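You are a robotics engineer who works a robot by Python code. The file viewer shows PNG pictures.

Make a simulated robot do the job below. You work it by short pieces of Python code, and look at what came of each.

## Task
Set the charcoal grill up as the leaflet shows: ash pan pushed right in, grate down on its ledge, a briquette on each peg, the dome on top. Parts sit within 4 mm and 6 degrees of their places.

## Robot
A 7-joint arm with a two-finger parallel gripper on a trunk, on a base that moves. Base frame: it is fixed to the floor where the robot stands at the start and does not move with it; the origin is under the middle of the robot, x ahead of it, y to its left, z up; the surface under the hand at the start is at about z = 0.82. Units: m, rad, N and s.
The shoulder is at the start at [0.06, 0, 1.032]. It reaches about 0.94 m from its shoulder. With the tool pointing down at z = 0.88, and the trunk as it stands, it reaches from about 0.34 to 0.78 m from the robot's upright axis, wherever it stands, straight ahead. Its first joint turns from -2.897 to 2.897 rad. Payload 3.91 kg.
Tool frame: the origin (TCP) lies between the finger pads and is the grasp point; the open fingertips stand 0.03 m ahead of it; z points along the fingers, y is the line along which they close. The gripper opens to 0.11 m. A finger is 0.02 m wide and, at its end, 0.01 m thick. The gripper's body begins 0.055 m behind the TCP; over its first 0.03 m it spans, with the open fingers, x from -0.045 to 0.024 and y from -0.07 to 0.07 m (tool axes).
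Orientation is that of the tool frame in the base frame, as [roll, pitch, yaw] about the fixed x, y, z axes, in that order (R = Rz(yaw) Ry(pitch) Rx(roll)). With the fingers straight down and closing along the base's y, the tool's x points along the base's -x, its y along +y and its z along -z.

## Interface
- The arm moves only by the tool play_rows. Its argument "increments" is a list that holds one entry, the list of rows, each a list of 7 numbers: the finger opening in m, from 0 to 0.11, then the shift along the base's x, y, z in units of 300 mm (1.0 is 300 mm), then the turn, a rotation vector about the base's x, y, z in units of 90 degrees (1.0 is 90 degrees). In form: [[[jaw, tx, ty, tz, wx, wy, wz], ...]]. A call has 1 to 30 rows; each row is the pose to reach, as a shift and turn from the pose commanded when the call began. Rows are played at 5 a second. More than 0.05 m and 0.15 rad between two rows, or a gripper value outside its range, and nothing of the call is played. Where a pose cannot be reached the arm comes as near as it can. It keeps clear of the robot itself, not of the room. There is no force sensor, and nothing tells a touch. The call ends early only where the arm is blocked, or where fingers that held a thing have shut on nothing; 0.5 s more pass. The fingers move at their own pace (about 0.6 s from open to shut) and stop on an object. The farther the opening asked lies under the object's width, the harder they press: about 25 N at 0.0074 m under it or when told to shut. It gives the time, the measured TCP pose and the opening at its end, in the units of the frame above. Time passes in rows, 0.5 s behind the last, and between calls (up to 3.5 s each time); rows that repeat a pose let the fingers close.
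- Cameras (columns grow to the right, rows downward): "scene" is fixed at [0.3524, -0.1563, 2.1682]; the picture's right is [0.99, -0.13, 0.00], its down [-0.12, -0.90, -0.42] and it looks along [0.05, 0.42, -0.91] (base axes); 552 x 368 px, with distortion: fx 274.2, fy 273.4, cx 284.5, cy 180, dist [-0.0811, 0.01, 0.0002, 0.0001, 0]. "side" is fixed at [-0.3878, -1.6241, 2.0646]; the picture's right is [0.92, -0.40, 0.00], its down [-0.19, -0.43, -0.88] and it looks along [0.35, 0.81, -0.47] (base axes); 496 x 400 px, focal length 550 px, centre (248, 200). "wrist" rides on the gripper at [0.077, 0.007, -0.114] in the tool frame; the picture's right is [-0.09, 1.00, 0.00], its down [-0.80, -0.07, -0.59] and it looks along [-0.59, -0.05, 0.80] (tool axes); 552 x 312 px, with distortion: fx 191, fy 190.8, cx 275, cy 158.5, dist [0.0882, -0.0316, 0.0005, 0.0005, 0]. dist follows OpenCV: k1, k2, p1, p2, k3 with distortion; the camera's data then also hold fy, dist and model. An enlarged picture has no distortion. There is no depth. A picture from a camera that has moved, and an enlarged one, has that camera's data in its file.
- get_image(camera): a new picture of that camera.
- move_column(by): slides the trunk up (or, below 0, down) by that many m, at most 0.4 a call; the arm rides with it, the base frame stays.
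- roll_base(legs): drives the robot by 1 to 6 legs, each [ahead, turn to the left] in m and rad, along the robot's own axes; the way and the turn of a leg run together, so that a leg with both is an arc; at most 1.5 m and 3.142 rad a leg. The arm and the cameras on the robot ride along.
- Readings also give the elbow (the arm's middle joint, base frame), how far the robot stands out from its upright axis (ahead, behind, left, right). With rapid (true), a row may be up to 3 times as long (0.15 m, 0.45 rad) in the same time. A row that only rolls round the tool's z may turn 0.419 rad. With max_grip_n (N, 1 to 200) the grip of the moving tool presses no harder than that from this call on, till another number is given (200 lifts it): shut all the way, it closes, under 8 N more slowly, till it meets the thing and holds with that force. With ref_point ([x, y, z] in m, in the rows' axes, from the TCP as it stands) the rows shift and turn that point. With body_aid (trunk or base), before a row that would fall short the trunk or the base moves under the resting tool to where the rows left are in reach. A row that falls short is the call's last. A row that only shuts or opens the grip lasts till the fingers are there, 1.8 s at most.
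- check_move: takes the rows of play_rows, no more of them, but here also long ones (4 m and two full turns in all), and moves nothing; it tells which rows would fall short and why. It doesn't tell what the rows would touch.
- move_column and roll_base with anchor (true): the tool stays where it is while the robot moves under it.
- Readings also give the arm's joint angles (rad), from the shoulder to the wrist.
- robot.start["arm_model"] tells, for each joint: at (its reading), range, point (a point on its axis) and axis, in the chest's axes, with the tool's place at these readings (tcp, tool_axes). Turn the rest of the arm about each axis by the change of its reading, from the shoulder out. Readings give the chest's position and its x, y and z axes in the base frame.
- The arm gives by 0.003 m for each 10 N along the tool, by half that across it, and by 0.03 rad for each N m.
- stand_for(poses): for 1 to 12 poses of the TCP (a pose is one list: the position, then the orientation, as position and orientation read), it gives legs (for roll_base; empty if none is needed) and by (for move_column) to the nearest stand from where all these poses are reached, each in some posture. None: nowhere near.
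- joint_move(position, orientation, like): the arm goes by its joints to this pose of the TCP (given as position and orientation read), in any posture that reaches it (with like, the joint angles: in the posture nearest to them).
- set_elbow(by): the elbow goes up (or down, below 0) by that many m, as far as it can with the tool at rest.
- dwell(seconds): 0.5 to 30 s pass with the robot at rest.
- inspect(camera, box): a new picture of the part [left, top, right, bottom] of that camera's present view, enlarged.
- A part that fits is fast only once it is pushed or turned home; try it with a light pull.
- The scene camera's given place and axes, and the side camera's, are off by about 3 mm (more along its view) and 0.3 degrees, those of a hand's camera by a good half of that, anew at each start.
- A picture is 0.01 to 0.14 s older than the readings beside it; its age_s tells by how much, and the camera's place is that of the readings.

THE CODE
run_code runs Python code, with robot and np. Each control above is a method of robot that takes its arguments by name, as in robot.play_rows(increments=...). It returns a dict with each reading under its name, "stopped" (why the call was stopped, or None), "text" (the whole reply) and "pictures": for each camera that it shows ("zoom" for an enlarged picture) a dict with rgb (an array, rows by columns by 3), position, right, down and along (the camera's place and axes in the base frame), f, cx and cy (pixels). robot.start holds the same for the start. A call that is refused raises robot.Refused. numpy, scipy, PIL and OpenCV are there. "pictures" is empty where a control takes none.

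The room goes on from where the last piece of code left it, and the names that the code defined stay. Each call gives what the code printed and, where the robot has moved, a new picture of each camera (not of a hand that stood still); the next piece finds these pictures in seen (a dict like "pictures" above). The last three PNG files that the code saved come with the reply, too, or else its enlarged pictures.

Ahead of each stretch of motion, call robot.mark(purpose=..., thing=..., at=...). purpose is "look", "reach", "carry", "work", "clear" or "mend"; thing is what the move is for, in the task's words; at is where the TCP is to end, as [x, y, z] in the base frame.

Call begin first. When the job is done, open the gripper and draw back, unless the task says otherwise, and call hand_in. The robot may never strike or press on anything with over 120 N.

Request:
begin()

```text
The code runs in /workdir/runs/start0.
clock: 0.0
position: [0.2633, 0.3171, 1.1862]
orientation: [-3.14, 0.001, -3.141]
gripper_width: 0.1099
joint angles: [-0.97, -0.033, 0.028, 1.775, 0.002, 1.4, 0.998]
elbow: [0.073, 0.0213, 1.4132]
trunk travel left (down, up): [-0.477, 0.133]
robot x, y, heading: [0.002, -0.0021, 0.001]
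stands out: [0.317, 0.25, 0.387, 0.258]
chest position: [0.0003, -0.0006, 1.0327]
chest axes: [[1.0, 0.0, 0.0], [0.0, 1.0, -0.0002], [0.0, 0.0002, 1.0]]
at 0 s; pictures: scene, wrist, side
```

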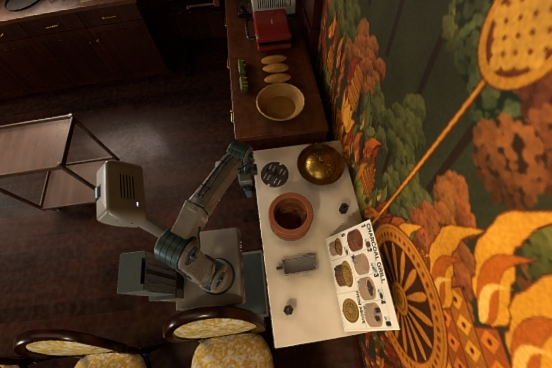

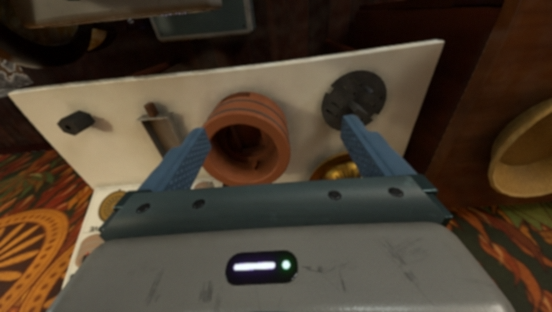

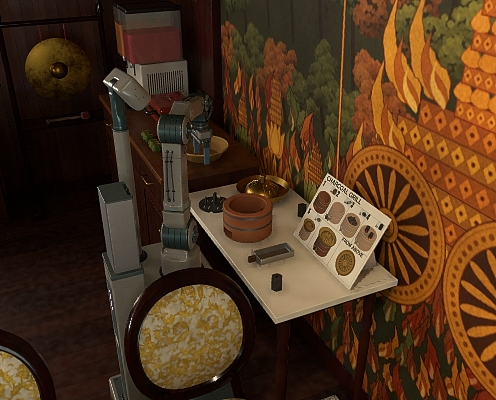

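```python
from PIL import Image
import json
def save(p,name,scale=1):
    im=Image.fromarray(p['rgb'])
    if scale!=1: im=im.resize((int(im.width*scale),int(im.height*scale)),Image.LANCZOS)
    im.save(name)
print(robot.start.keys())
print(robot.start['arm_model'])
r=robot.inspect(camera='side',box=[285,165,405,295]); z1=r['pictures']['zoom']; print(z1['rgb'].shape, {k:v for k,v in z1.items() if k!='rgb'}); print(r['text'])
save(z1,'a.png')
r=robot.inspect(camera='scene',box=[315,215,410,340]); z2=r['pictures']['zoom']; save(z2,'b.png')
r=robot.inspect(camera='scene',box=[245,135,365,250]); z3=r['pictures']['zoom']; save(z3,'c.png')
```

```text
dict_keys(['stopped', 'text', 'clock', 'position', 'orientation', 'gripper_width', 'joint angles', 'elbow', 'trunk travel left (down, up)', 'robot x, y, heading', 'stands out', 'chest position', 'chest axes', 'pictures', 'arm_model'])
{'at': [-0.96988, -0.03403, 0.02862, 1.77552, 0.00087, 1.4001, 0.99833], 'range': [[-2.86234, 2.86234], [-1.46608, 2.05949], [-2.56563, 2.56563], [0.03491, 2.56563], [-2.86234, 2.86234], [-2.00713, 2.00713], [-3.00197, 3.00197]], 'point': [[0.06, -0.0001, -0.1599], [0.06, -0.0002, 0.0001], [0.0578, -0.0034, 0.114], [0.0732, 0.0209, 0.3811], [0.1364, 0.1191, 0.3994], [0.2634, 0.3162, 0.3589], [0.2634, 0.3162, 0.2889]], 'axis': [[0.0, 0.0002, -1.0], [-0.8248, 0.5654, 0.0001], [-0.0192, -0.0282, 0.9994], [-0.8406, 0.5416, -0.0009], [0.5338, 0.8284, -0.1698], [-0.8406, 0.5417, 0.0], [0.0, 0.0001, -1.0]], 'slides': [False, False, False, False, False, False, False], 'tcp': [0.2634, 0.3162, 0.1539], 'tool_axes': [[-1.0, -0.0001, 0.0], [-0.0001, 1.0, 0.0001], [0.0, 0.0001, -1.0]]}
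(400, 496, 3) {'position': array([-0.3878, -1.6241,  2.0646]), 'right': array([ 0.9152, -0.4031,  0.    ]), 'down': array([-0.1913, -0.4343, -0.8802]), 'along': array([ 0.3548,  0.8055, -0.4746]), 'f': 1690.8, 'cx': -50.5, 'cy': 107.7, 'age_s': 0.017}
3.08 times; it has an f, cx and cy of its own
at 0 s; pictures: a.png, b.png, c.png
```

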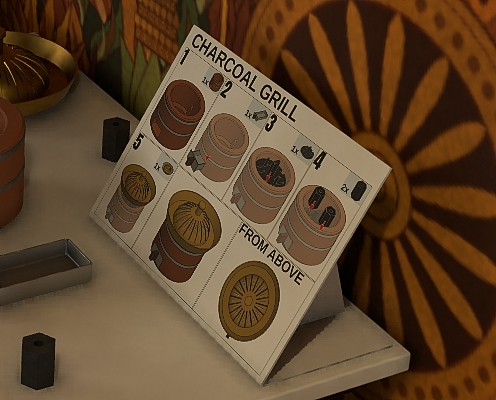

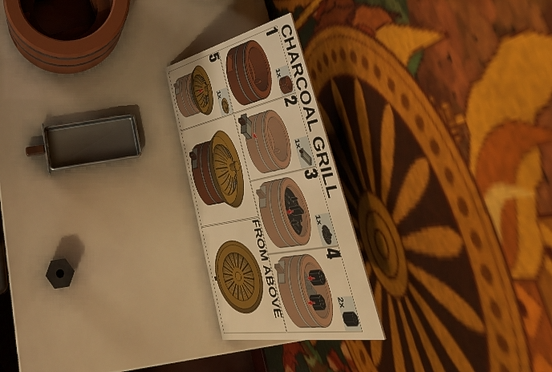

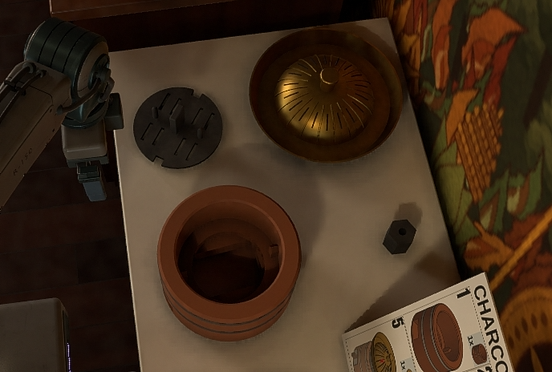

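```python
def zoom(cam,box,name=None,scale=2,gain=1.0,gamma=1.0):
    r=robot.inspect(camera=cam,box=box); z=r['pictures']['zoom']
    if name:
        a=(np.clip((z['rgb']/255.*gain),0,1)**gamma*255).astype(np.uint8)
        im=Image.fromarray(a); im=im.resize((int(im.width*scale),int(im.height*scale)),Image.BICUBIC); im.save(name)
    return z
z=zoom('side',[305,180,367,230],'a.png',gamma=.8)
z=zoom('side',[335,200,397,255],'b.png',gamma=.8)
z=zoom('side',[293,212,367,282],'c.png',gamma=.8)
```

```text
at 0 s; pictures: a.png, b.png, c.png
```

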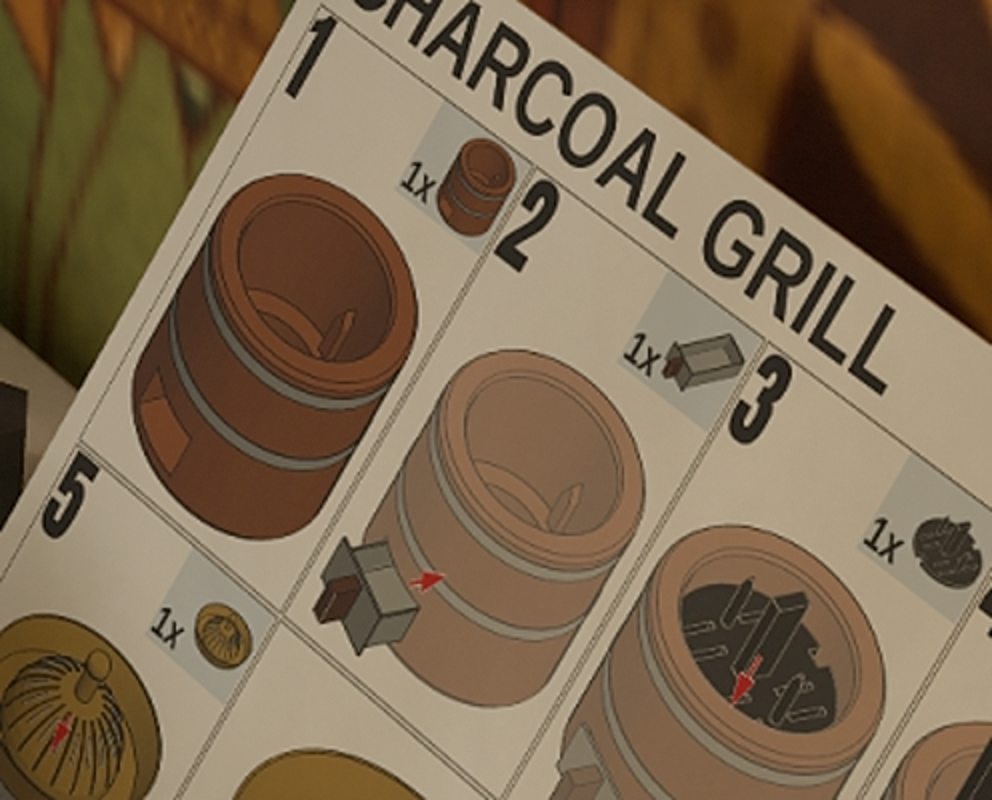

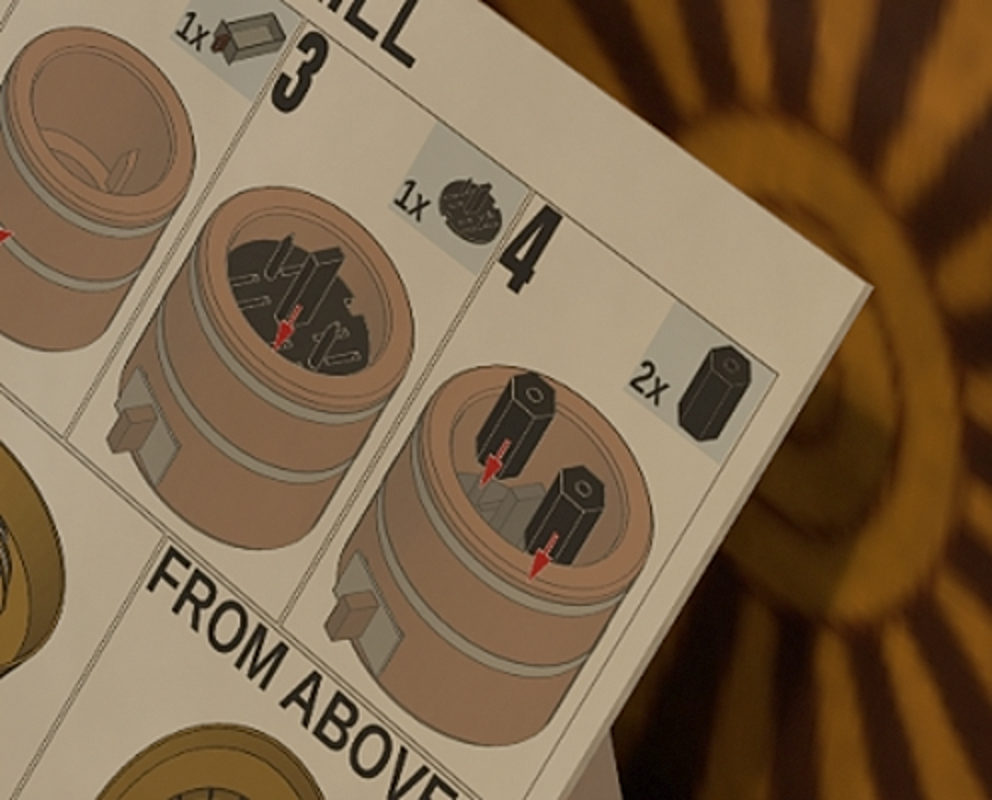

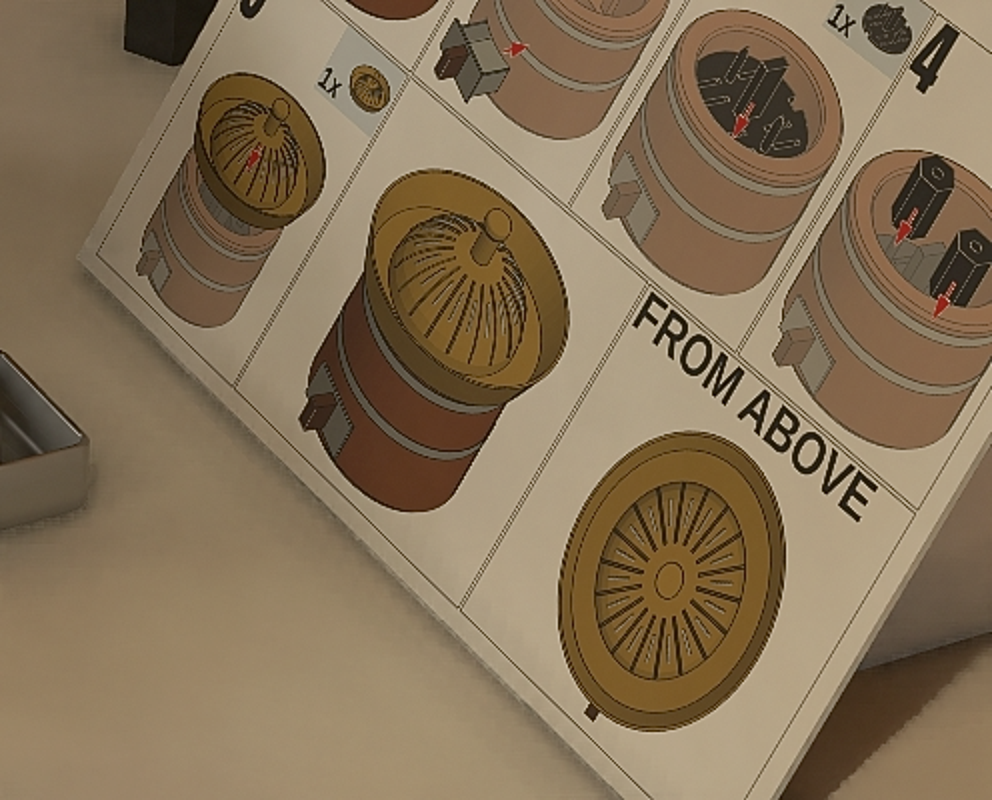

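```python
zs_stove=zoom('scene',[251,188,335,244],'a.png',gamma=.6)
zs_grate=zoom('scene',[245,155,305,195],'b.png',gamma=.6)
zs_pan=zoom('scene',[267,243,327,283],'c.png',gamma=.6)
```

```text
at 0 s; pictures: a.png, b.png, c.png
```

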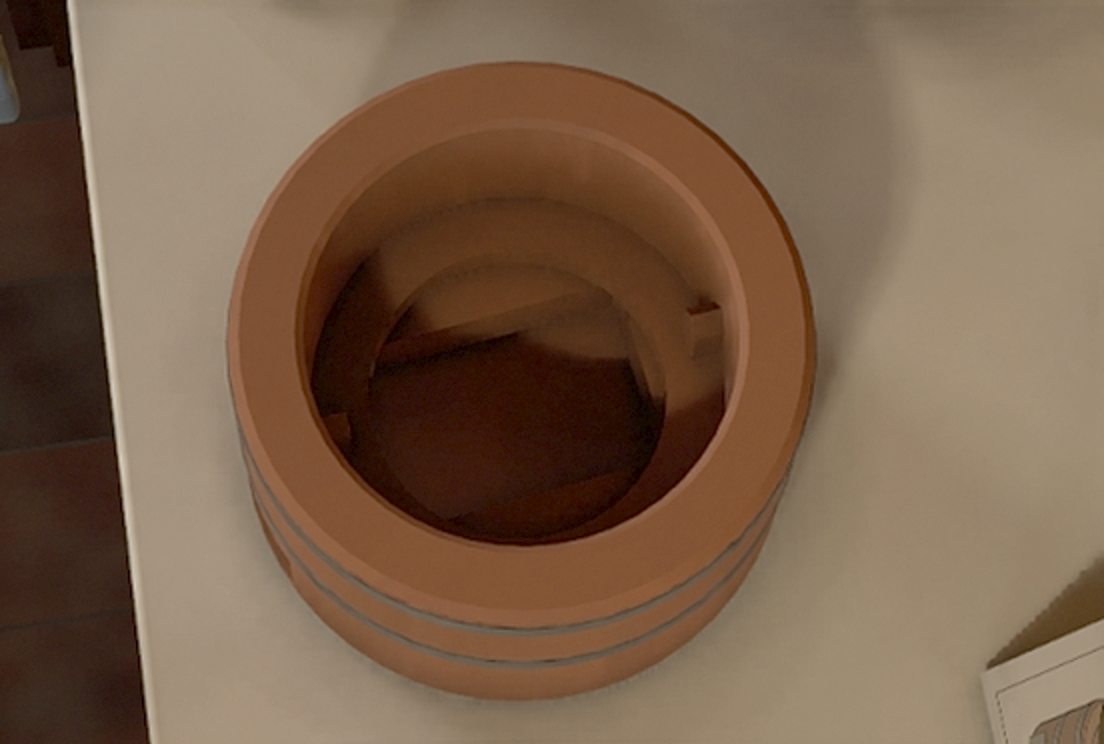

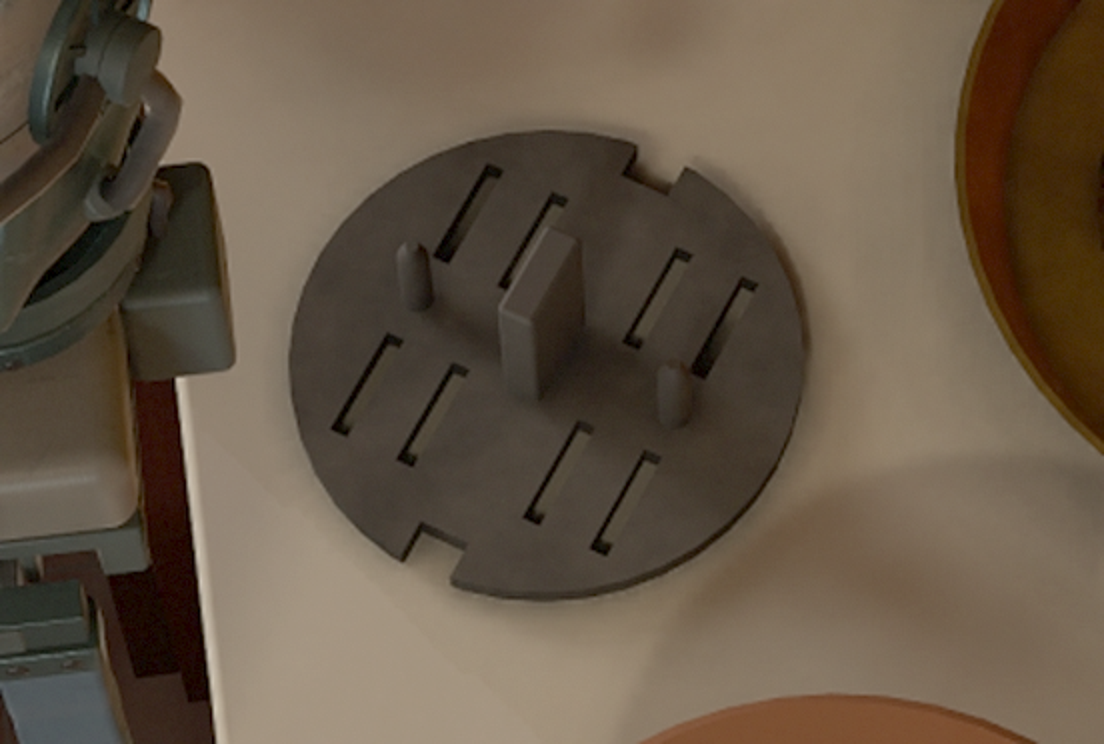

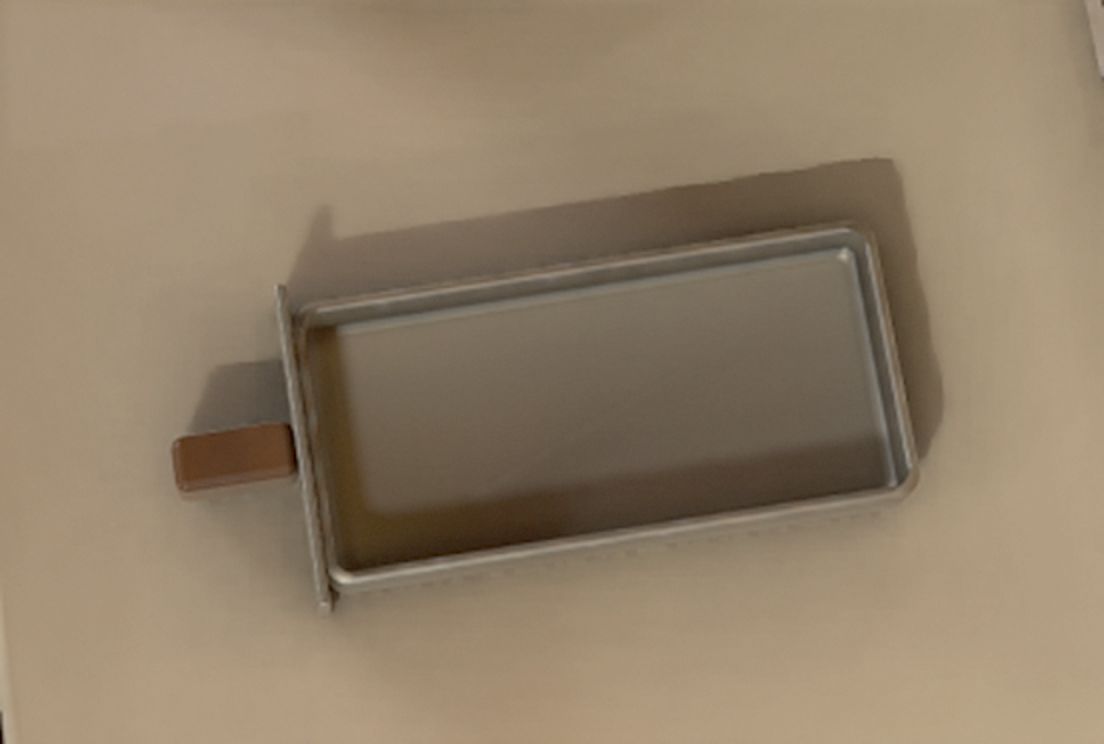

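```python
zd_stove=zoom('side',[212,188,284,246],'a.png',gamma=.6)
zd_grate=zoom('side',[190,183,240,223],'b.png',gamma=.6)
zd_pan=zoom('side',[238,235,310,295],'c.png',gamma=.6)
```

```text
at 0 s; pictures: a.png, b.png, c.png
```

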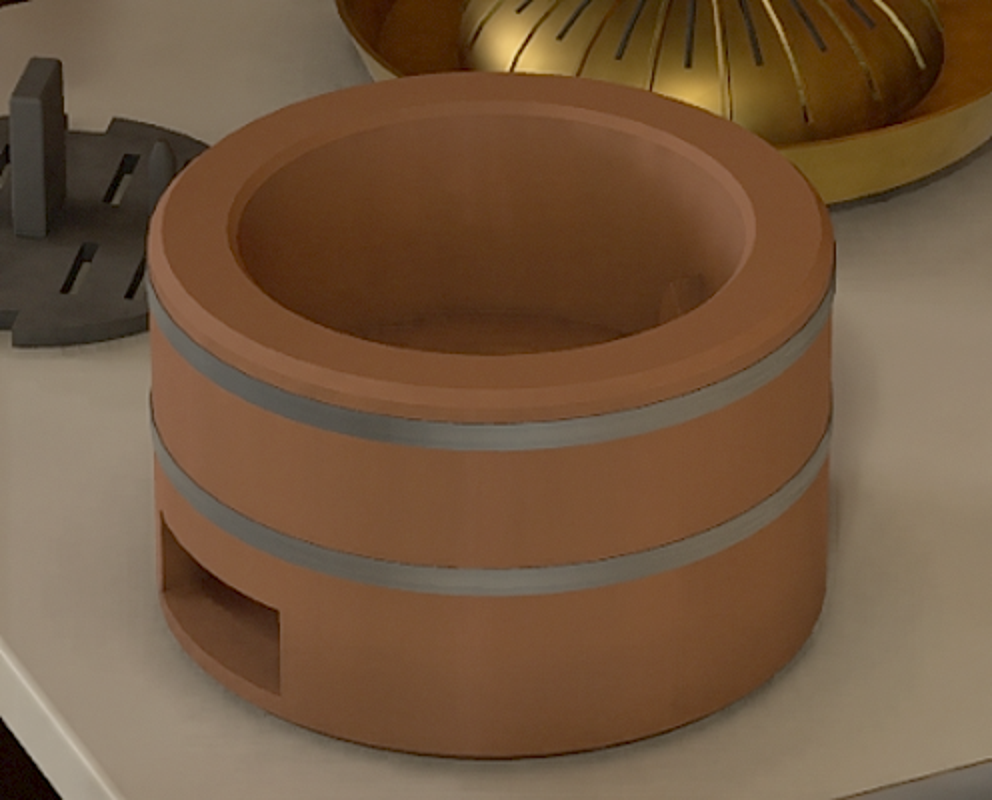

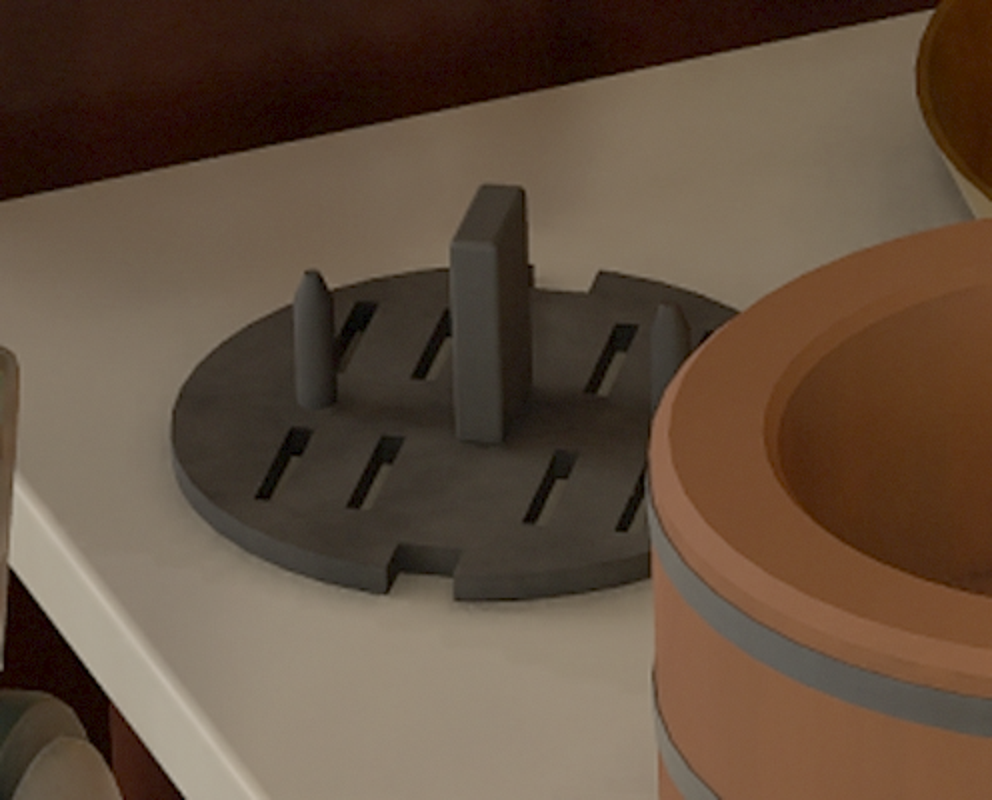

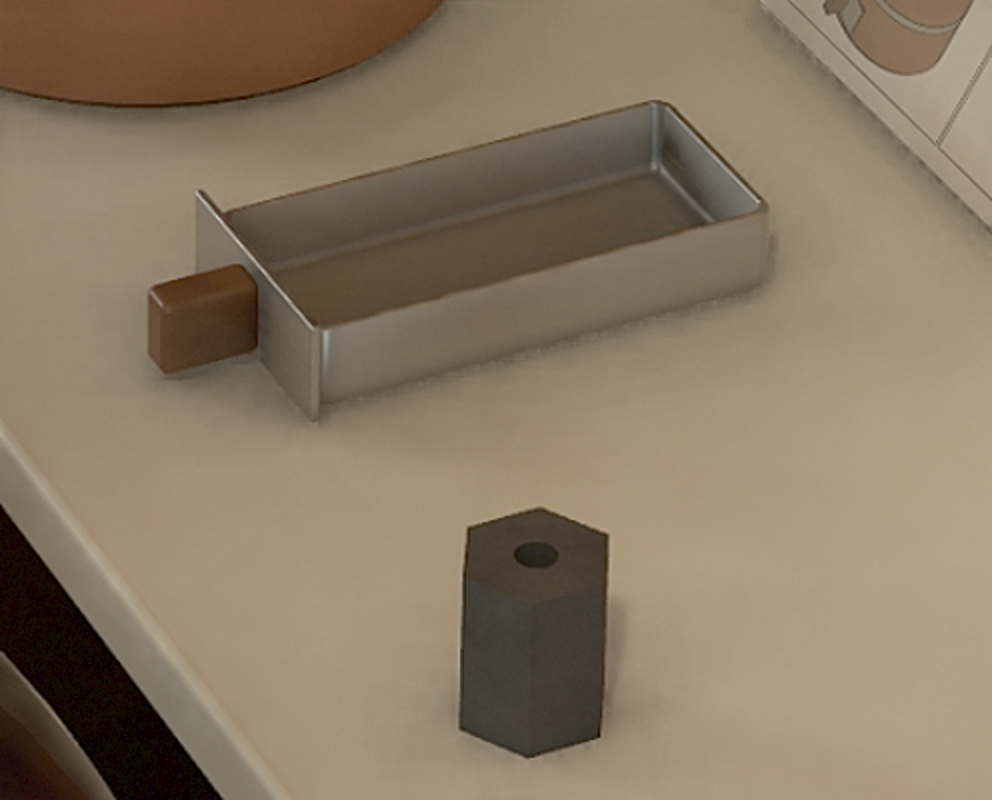

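```python
zw_stove=zoom('wrist',[160,85,340,190],'a.png',gamma=.6)
zw_grate=zoom('wrist',[295,62,419,132],'b.png',gamma=.6)
zw_pan=zoom('wrist',[45,85,200,172],'c.png',gamma=.6)
```

```text
at 0 s; pictures: a.png, b.png, c.png
```

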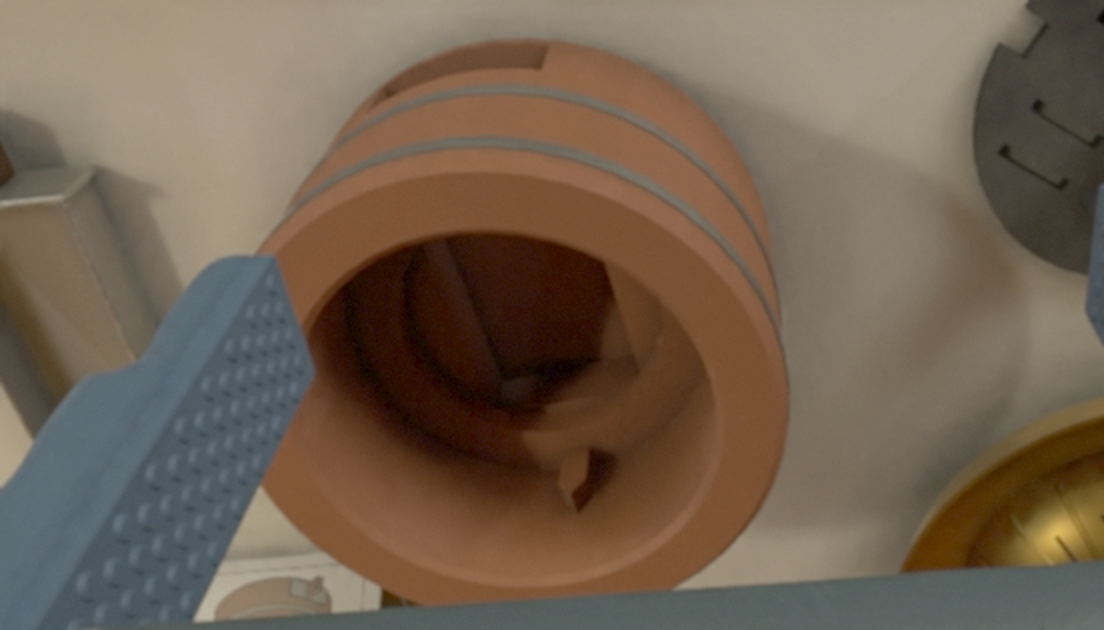

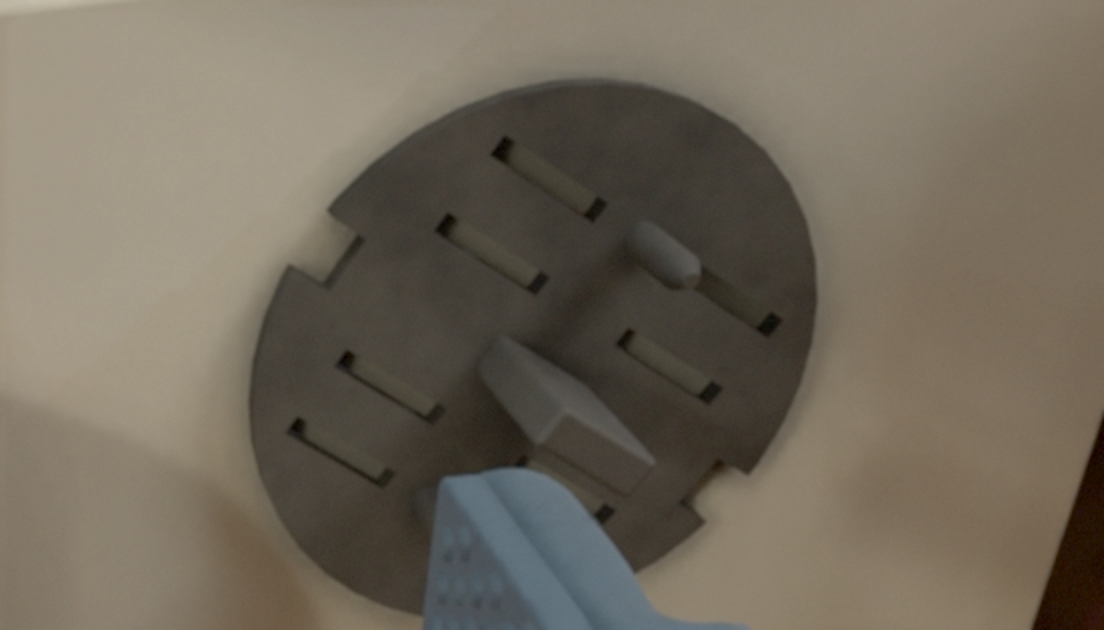

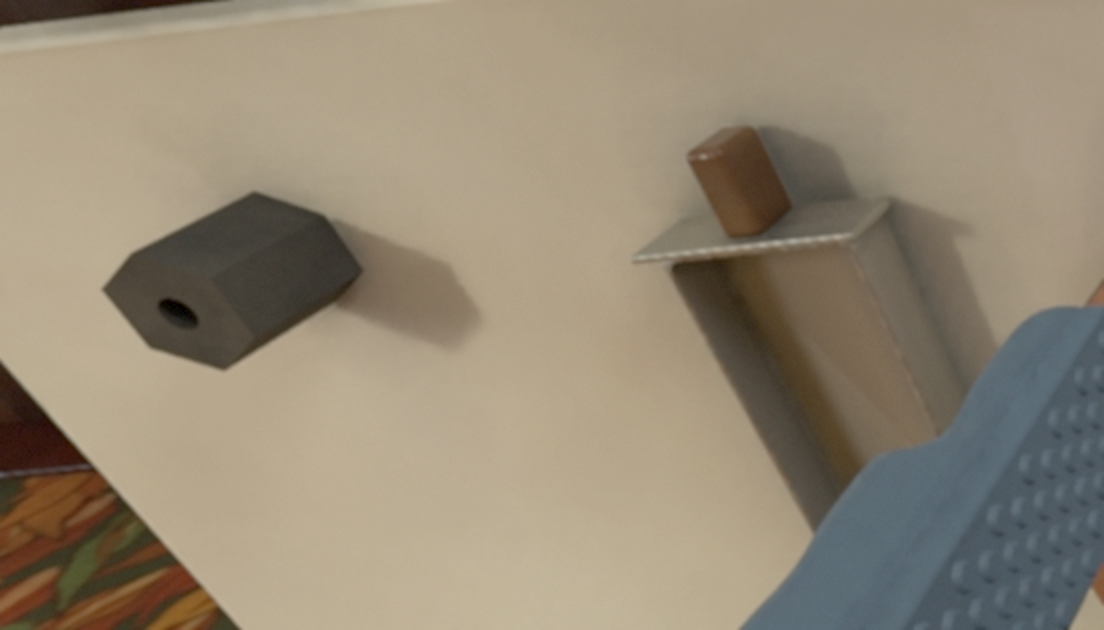

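```python
zs_dome=zoom('scene',[285,138,360,188],'a.png',gamma=.6)
zd_dome=zoom('side',[232,160,312,225],'b.png',gamma=.6)
zs_b2=zoom('scene',[320,192,368,224],'c.png',gamma=.6)
for n in ['zs_dome','zd_dome','zs_b2','zw_pan','zs_stove']:
    print(n,{k:v for k,v in globals()[n].items() if k!='rgb'})
for c,p in robot.start['pictures'].items(): print(c,{k:v for k,v in p.items() if k!='rgb'})
```

```text
zs_dome {'position': array([ 0.3524, -0.1563,  2.1682]), 'right': array([ 0.9917, -0.1284,  0.    ]), 'down': array([-0.1165, -0.8998, -0.4205]), 'along': array([ 0.054 ,  0.417 , -0.9073]), 'f': 2000.4, 'cx': -3.5, 'cy': 311.5, 'age_s': 0.014}
zd_dome {'position': array([-0.3878, -1.6241,  2.0646]), 'right': array([ 0.9152, -0.4031,  0.    ]), 'down': array([-0.1913, -0.4343, -0.8802]), 'along': array([ 0.3548,  0.8055, -0.4746]), 'f': 3381.5, 'cx': 100.3, 'cy': 246.2, 'age_s': 0.017}
zs_b2 {'position': array([ 0.3524, -0.1563,  2.1682]), 'right': array([ 0.9917, -0.1284,  0.    ]), 'down': array([-0.1165, -0.8998, -0.4205]), 'along': array([ 0.054 ,  0.417 , -0.9073]), 'f': 3101.1, 'cx': -401.8, 'cy': -134.2, 'age_s': 0.014}
zw_pan {'position': array([0.1867, 0.3233, 1.3001]), 'right': array([8.820e-02, 9.961e-01, 6.000e-04]), 'down': array([ 0.8012, -0.0713,  0.5941]), 'along': array([ 0.5918, -0.052 , -0.8044]), 'f': 704.2, 'cx': 811.4, 'cy': 265.3, 'age_s': 0.037}
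zs_stove {'position': array([ 0.3524, -0.1563,  2.1682]), 'right': array([ 0.9917, -0.1284,  0.    ]), 'down': array([-0.1165, -0.8998, -0.4205]), 'along': array([ 0.054 ,  0.417 , -0.9073]), 'f': 1788.8, 'cx': 220.0, 'cy': -50.9, 'age_s': 0.014}
scene {'position': array([ 0.3524, -0.1563,  2.1682]), 'right': array([ 0.9917, -0.1284,  0.    ]), 'down': array([-0.1165, -0.8998, -0.4205]), 'along': array([ 0.054 ,  0.417 , -0.9073]), 'f': 274.2, 'cx': 284.5, 'cy': 180.0, 'fy': 273.4, 'dist': array([-0.0811,  0.01  ,  0.0002,  0.0001,  0.    ]), 'model': 'radial', 'age_s': 0.014}
wrist {'position': array([0.1867, 0.3233, 1.3001]), 'right': array([8.820e-02, 9.961e-01, 6.000e-04]), 'down': array([ 0.8012, -0.0713,  0.5941]), 'along': array([ 0.5918, -0.052 , -0.8044]), 'f': 191.0, 'cx': 275.0, 'cy': 158.5, 'fy': 190.8, 'dist': array([ 0.0882, -0.0316,  0.0005,  0.0005,  0.    ]), 'model': 'radial', 'age_s': 0.037}
side {'position': array([-0.3878, -1.6241,  2.0646]), 'right': array([ 0.9152, -0.4031,  0.    ]), 'down': array([-0.1913, -0.4343, -0.8802]), 'along': array([ 0.3548,  0.8055, -0.4746]), 'f': 549.5, 'cx': 248.0, 'cy': 200.0, 'age_s': 0.017}
at 0 s; pictures: a.png, b.png, c.png
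```

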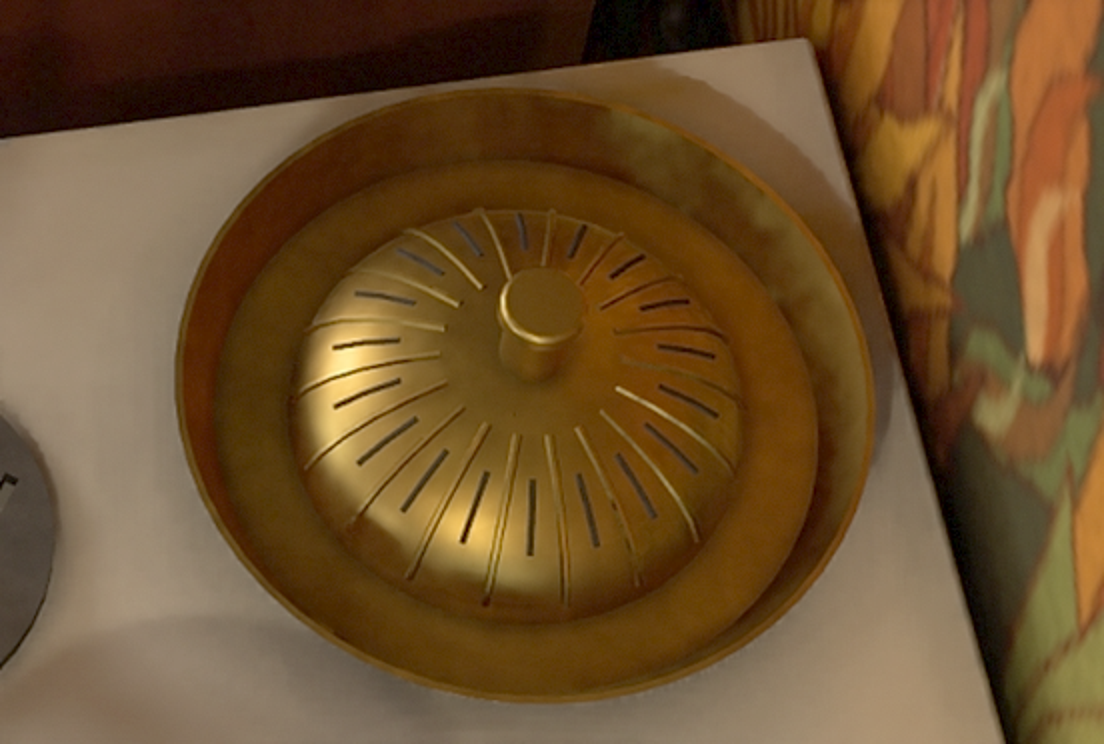

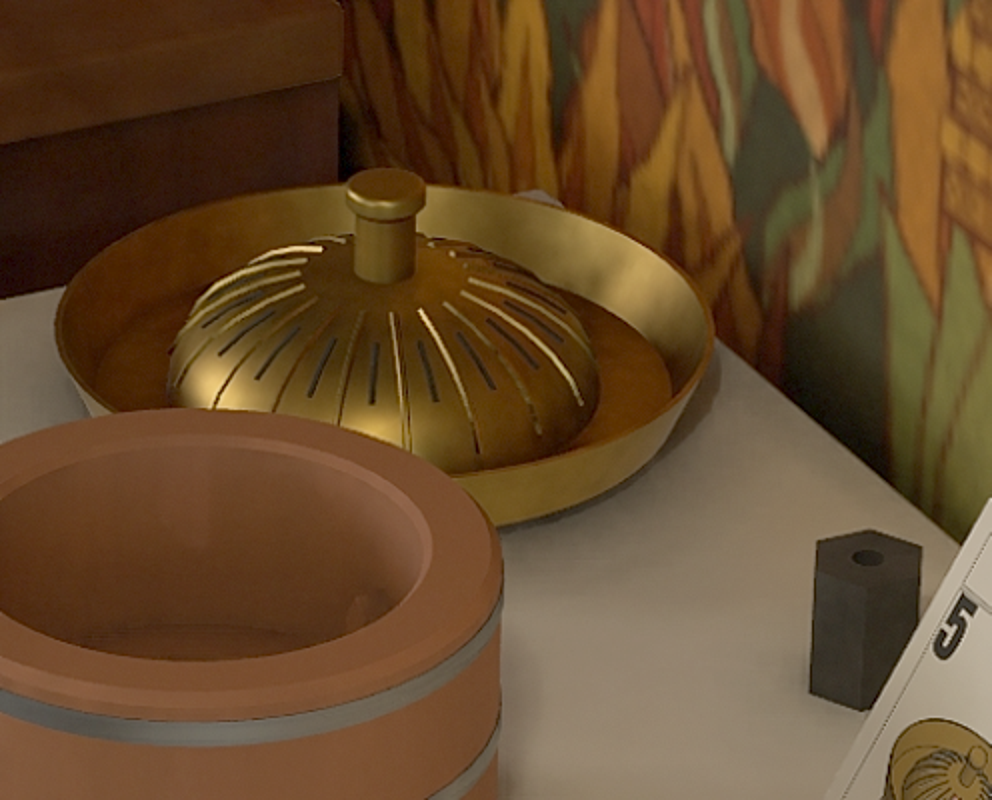

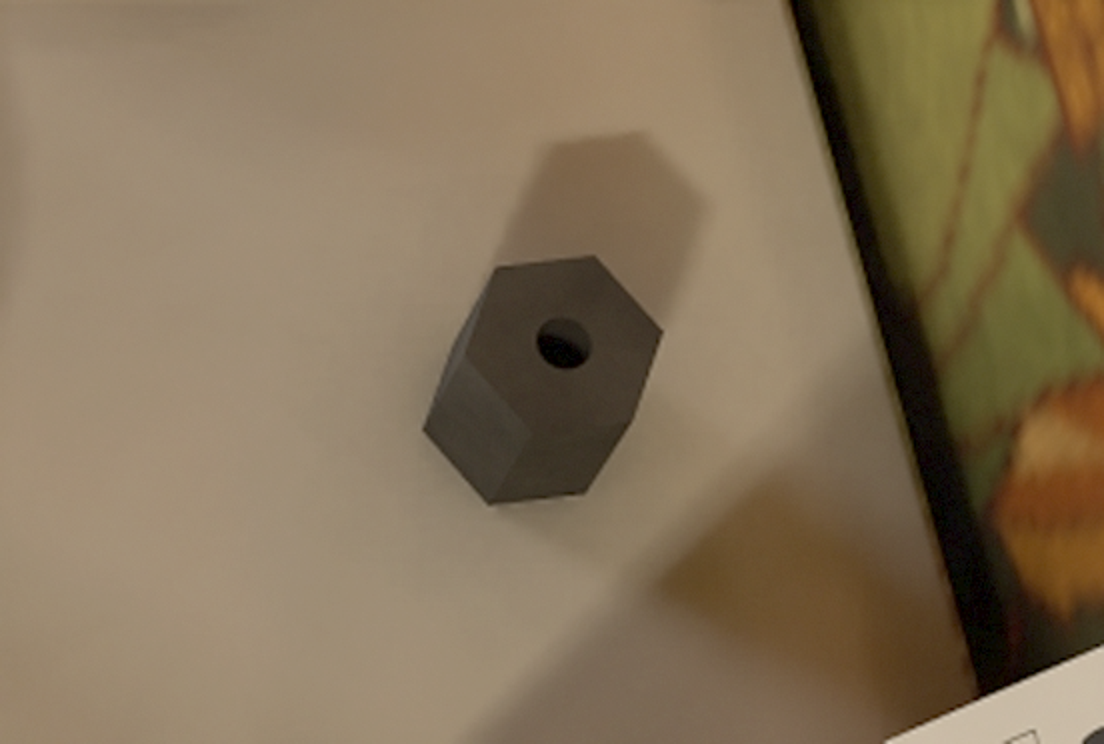

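```python
zs_b1=zoom('scene',[265,294,313,326],'a.png',gamma=.6)
zd_grip=zoom('side',[160,105,240,170],'b.png',gamma=.6)
zs_grip=zoom('scene',[200,138,296,202],'c.png',gamma=.6)
```

```text
at 0 s; pictures: a.png, b.png, c.png
```

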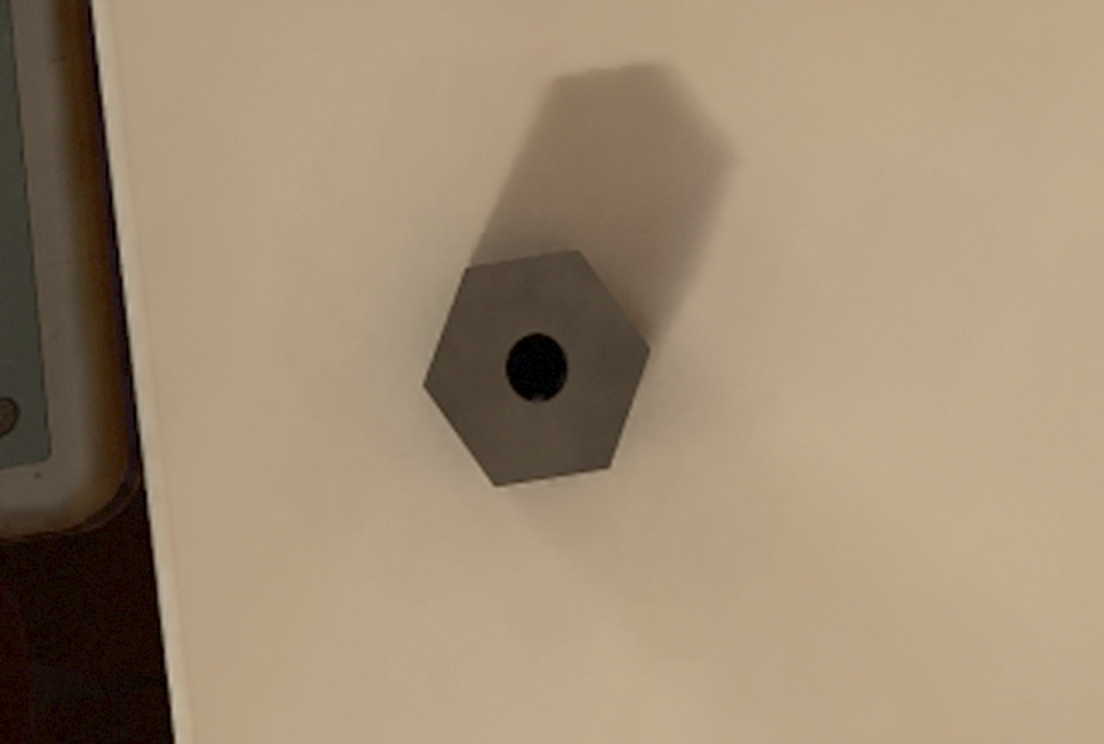

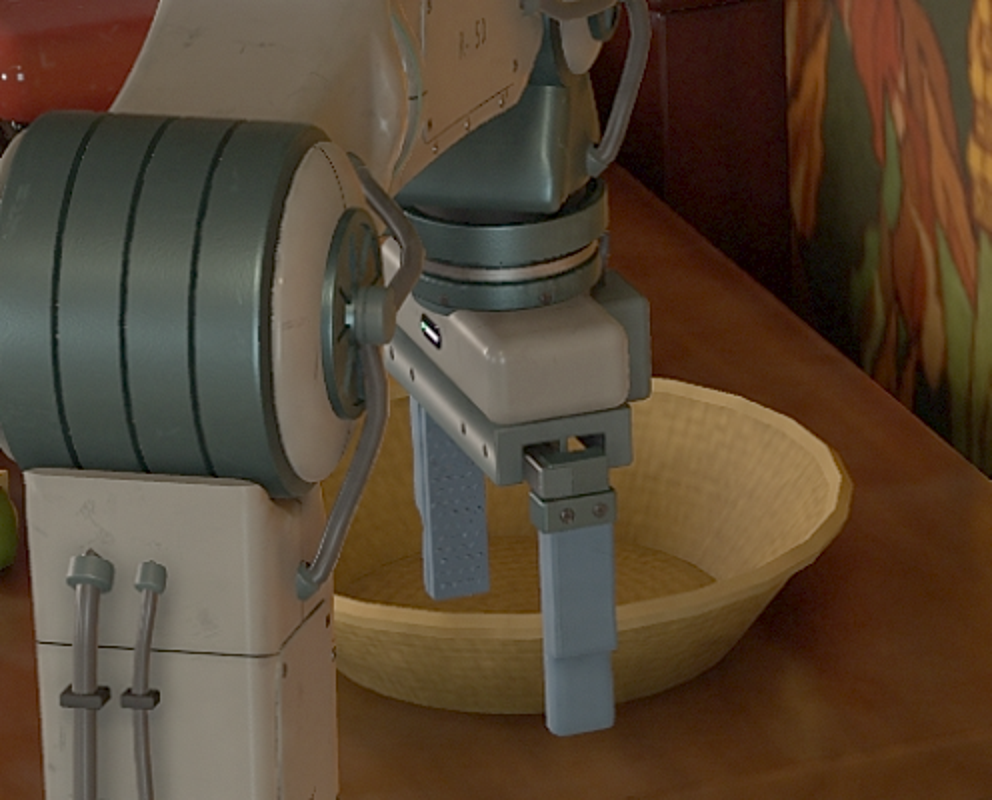

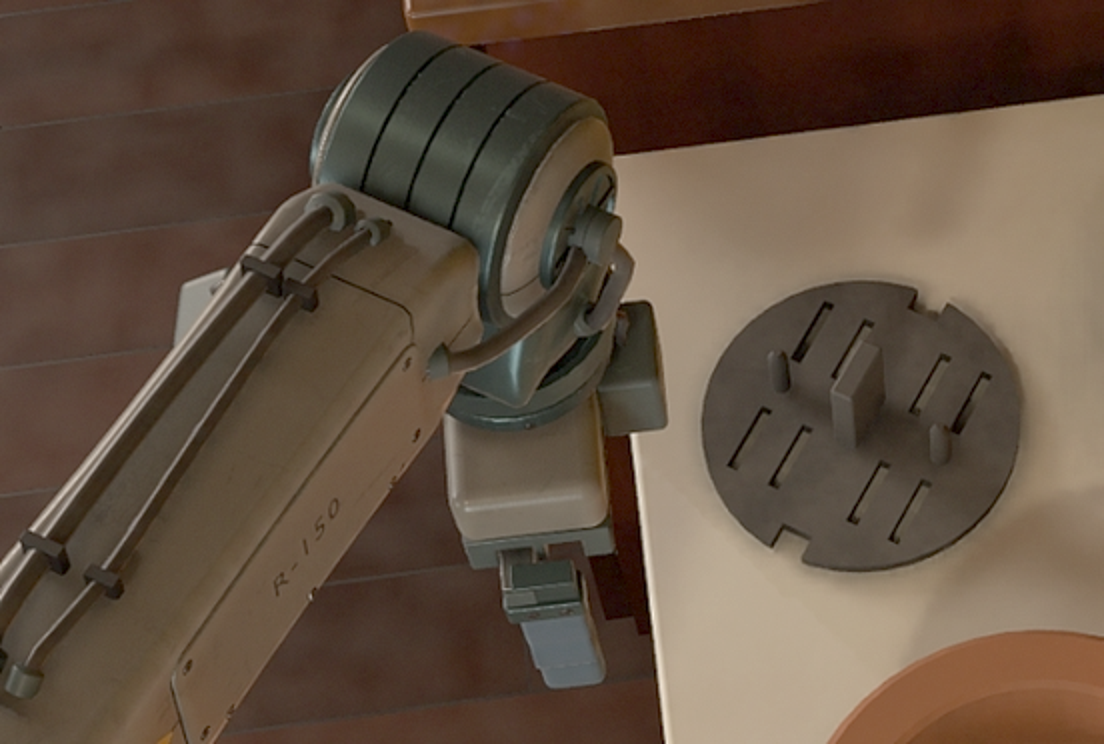

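```python
from scipy.spatial.transform import Rotation as Rot
from scipy.optimize import least_squares
import cv2
CORR={'scene':np.zeros(6),'side':np.zeros(6),'wrist':np.zeros(6)}
def camname(z):
    p=np.array(z['position'])
    if np.linalg.norm(p-[0.3524,-0.1563,2.1682])<.01: return 'scene'
    if np.linalg.norm(p-[-0.3878,-1.6241,2.0646])<.01: return 'side'
    return 'wrist'
def cam(z,corr=None):
    c=(corr or CORR)[camname(z)]
    R=np.array([z['right'],z['down'],z['along']]).T
    U,_,Vt=np.linalg.svd(R);R=U@Vt
    return np.array(z['position'])+R@c[:3], R@Rot.from_rotvec(c[3:]).as_matrix()
def proj(z,P,corr=None,s=2):
    p,R=cam(z,corr); q=(np.asarray(P,float)-p)@R
    return s*np.stack([z['f']*q[...,0]/q[...,2]+z['cx'],z['f']*q[...,1]/q[...,2]+z['cy']],-1)
def ray(z,uv,corr=None,s=2):
    p,R=cam(z,corr); d=R@np.array([(uv[0]/s-z['cx'])/z['f'],(uv[1]/s-z['cy'])/z['f'],1]); return p,d/np.linalg.norm(d)
def onz(z,uv,h,corr=None):
    p,d=ray(z,uv,corr); return p+d*(h-p[2])/d[2]
def tri(obs,corr=None):
    A=np.zeros((3,3));b=np.zeros(3);rs=[ray(z,uv,corr) for z,uv in obs]
    for p,d in rs:
        M=np.eye(3)-np.outer(d,d);A+=M;b+=M@p
    X=np.linalg.solve(A,b)
    return X,[np.linalg.norm(np.cross(X-p,d))*1000 for p,d in rs]
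np.set_printoptions(precision=4,suppress=True,linewidth=160)
OBS={
'b1v0':[(zs_b1,(650,348)),(zd_pan,(609,534)),(zw_pan,(224,370))],
'b1v1':[(zs_b1,(580,249)),(zd_pan,(540,506))],
'b1v2':[(zs_b1,(467,268)),(zd_pan,(468,527)),(zw_pan,(211,277))],
'b1v3':[(zs_b1,(423,385)),(zd_pan,(464,576)),(zw_pan,(131,254))],
'b1v4':[(zs_b1,(495,487)),(zd_pan,(532,603)),(zw_pan,(103,290))],
'b1v5':[(zs_b1,(610,467)),(zd_pan,(606,582)),(zw_pan,(148,345))],
'b1h':[(zs_b1,(537,367)),(zd_pan,(536,554)),(zw_pan,(178,313))],
'b1v3b':[(zd_pan,(459,729)),(zw_pan,(254,191))],
'gn1':[(zs_grate,(402,555)),(zd_grate,(386,567)),(zw_grate,(328,210))],
'gn2':[(zs_grate,(421,522)),(zd_grate,(396,544)),(zw_grate,(365,237))],
'gn3':[(zs_grate,(467,544)),(zd_grate,(461,548)),(zw_grate,(329,289))],
'gn4':[(zs_grate,(451,577)),(zd_grate,(454,573)),(zw_grate,(289,265))],
'gf1':[(zs_grate,(637,145)),(zd_grate,(533,264)),(zw_grate,(749,474))],
'gf2':[(zs_grate,(623,176)),(zw_grate,(719,460))],
'gf3':[(zs_grate,(669,195)),(zd_grate,(589,293)),(zw_grate,(682,502))],
'gf4':[(zs_grate,(686,166)),(zd_grate,(599,271)),(zw_grate,(705,521))],
'peg1':[(zs_grate,(411,243)),(zd_grate,(312,272)),(zw_grate,(691,281))],
'peg2':[(zs_grate,(675,364)),(zd_grate,(668,306))],
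'gh':[(zs_grate,(540,273)),(zd_grate,(488,214)),(zw_grate,(597,455))],
'pl1':[(zs_pan,(281,286)),(zd_pan,(200,190)),(zw_pan,(853,239))],
'pl2':[(zs_pan,(326,611)),(zd_pan,(316,326)),(zw_pan,(634,260))],
'b2h':[(zs_b2,(563,342)),(zd_dome,(868,557))],
'b2v0':[(zs_b2,(664,331)),(zd_dome,(922,546))],
'b2v1':[(zs_b2,(595,255)),(zd_dome,(871,529))],
'b2v2':[(zs_b2,(496,267)),(zd_dome,(817,541))],
'b2v3b':[(zs_b2,(423,430)),(zd_dome,(809,692))],
'b2v4b':[(zs_b2,(489,505)),(zd_dome,(860,711))],
'knob':[(zs_dome,(541,303)),(zd_dome,(386,184))],
}
for k,o in OBS.items():
    X,e=tri(o);print(k,X,np.round(e,1))
def toolR(r): return Rot.from_euler('xyz',r['orientation']).as_matrix()
P0=np.array(robot.start['position']);R0=toolR(robot.start)
for n,t in [('a',[.01,.055,.03]),('b',[-.01,.055,.03]),('c',[.01,-.065,.03]),('d',[-.01,-.065,.03])]:
    print(n,proj(zd_grip,P0+R0@t),proj(zs_grip,P0+R0@t),proj(zw_grate,P0+R0@t))
```

```text
b1v0 [ 0.3874 -0.18    0.8738] [1.1 1.9 1.1]
b1v1 [ 0.3761 -0.16    0.872 ] [1.4 1.4]
b1v2 [ 0.3538 -0.1612  0.8733] [1.1 1.9 1. ]
b1v3 [ 0.3431 -0.1808  0.8736] [0.9 2.1 1.5]
b1v4 [ 0.3545 -0.1997  0.8737] [0.9 2.2 1.4]
b1v5 [ 0.3764 -0.1994  0.8738] [1.4 1.6 0.8]
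b1h [ 0.3651 -0.1804  0.8739] [1.1 2.  1.2]
b1v3b [ 0.3424 -0.1812  0.8221] [1.9 1.9]
gn1 [0.3326 0.4429 0.8285] [2.2 2.  1. ]
gn2 [0.3395 0.4532 0.8281] [1.9 2.6 0.9]
gn3 [0.3522 0.4443 0.8288] [1.7 2.6 0.9]
gn4 [0.346  0.4338 0.8287] [2.2 2.1 1.1]
gf1 [0.4175 0.5696 0.8282] [1.7 2.3 0.7]
gf2 [0.4136 0.5601 0.8268] [0.7 0.7]
gf3 [0.4252 0.5522 0.8271] [1.7 2.2 0.9]
gf4 [0.4313 0.5603 0.828 ] [1.6 2.6 1. ]
peg1 [0.3466 0.5267 0.862 ] [1.4 2.4 1.1]
peg2 [0.4177 0.4797 0.8602] [2.2 2.2]
gh [0.3823 0.5023 0.8818] [1.5 2.5 1. ]
pl1 [0.3664 0.0453 0.8553] [1.1 2.4 1.4]
pl2 [ 0.3677 -0.0339  0.855 ] [1.5 2.2 1. ]
b2h [0.7073 0.2541 0.8731] [1.6 1.6]
b2v0 [0.7298 0.2539 0.8729] [1.8 1.8]
b2v1 [0.719  0.2733 0.8726] [1.6 1.6]
b2v2 [0.6966 0.2734 0.8725] [1.6 1.6]
b2v3b [0.6853 0.2539 0.8215] [1.6 1.6]
b2v4b [0.6963 0.2347 0.8211] [1.8 1.8]
knob [0.6353 0.5167 0.9221] [1.3 1.3]
a [436.56   602.4002] [514.6612 382.4349] [451.3415 455.6441]
b [493.0175 592.7209] [569.7346 376.0622] [425.6779 654.1237]
c [558.5384 739.0114] [538.0872 688.8549] [-879.9142  566.7427]
d [617.1069 728.4566] [595.6882 681.8855] [-812.4528  750.4056]
at 0 s; pictures: none, as the robot has not moved
```

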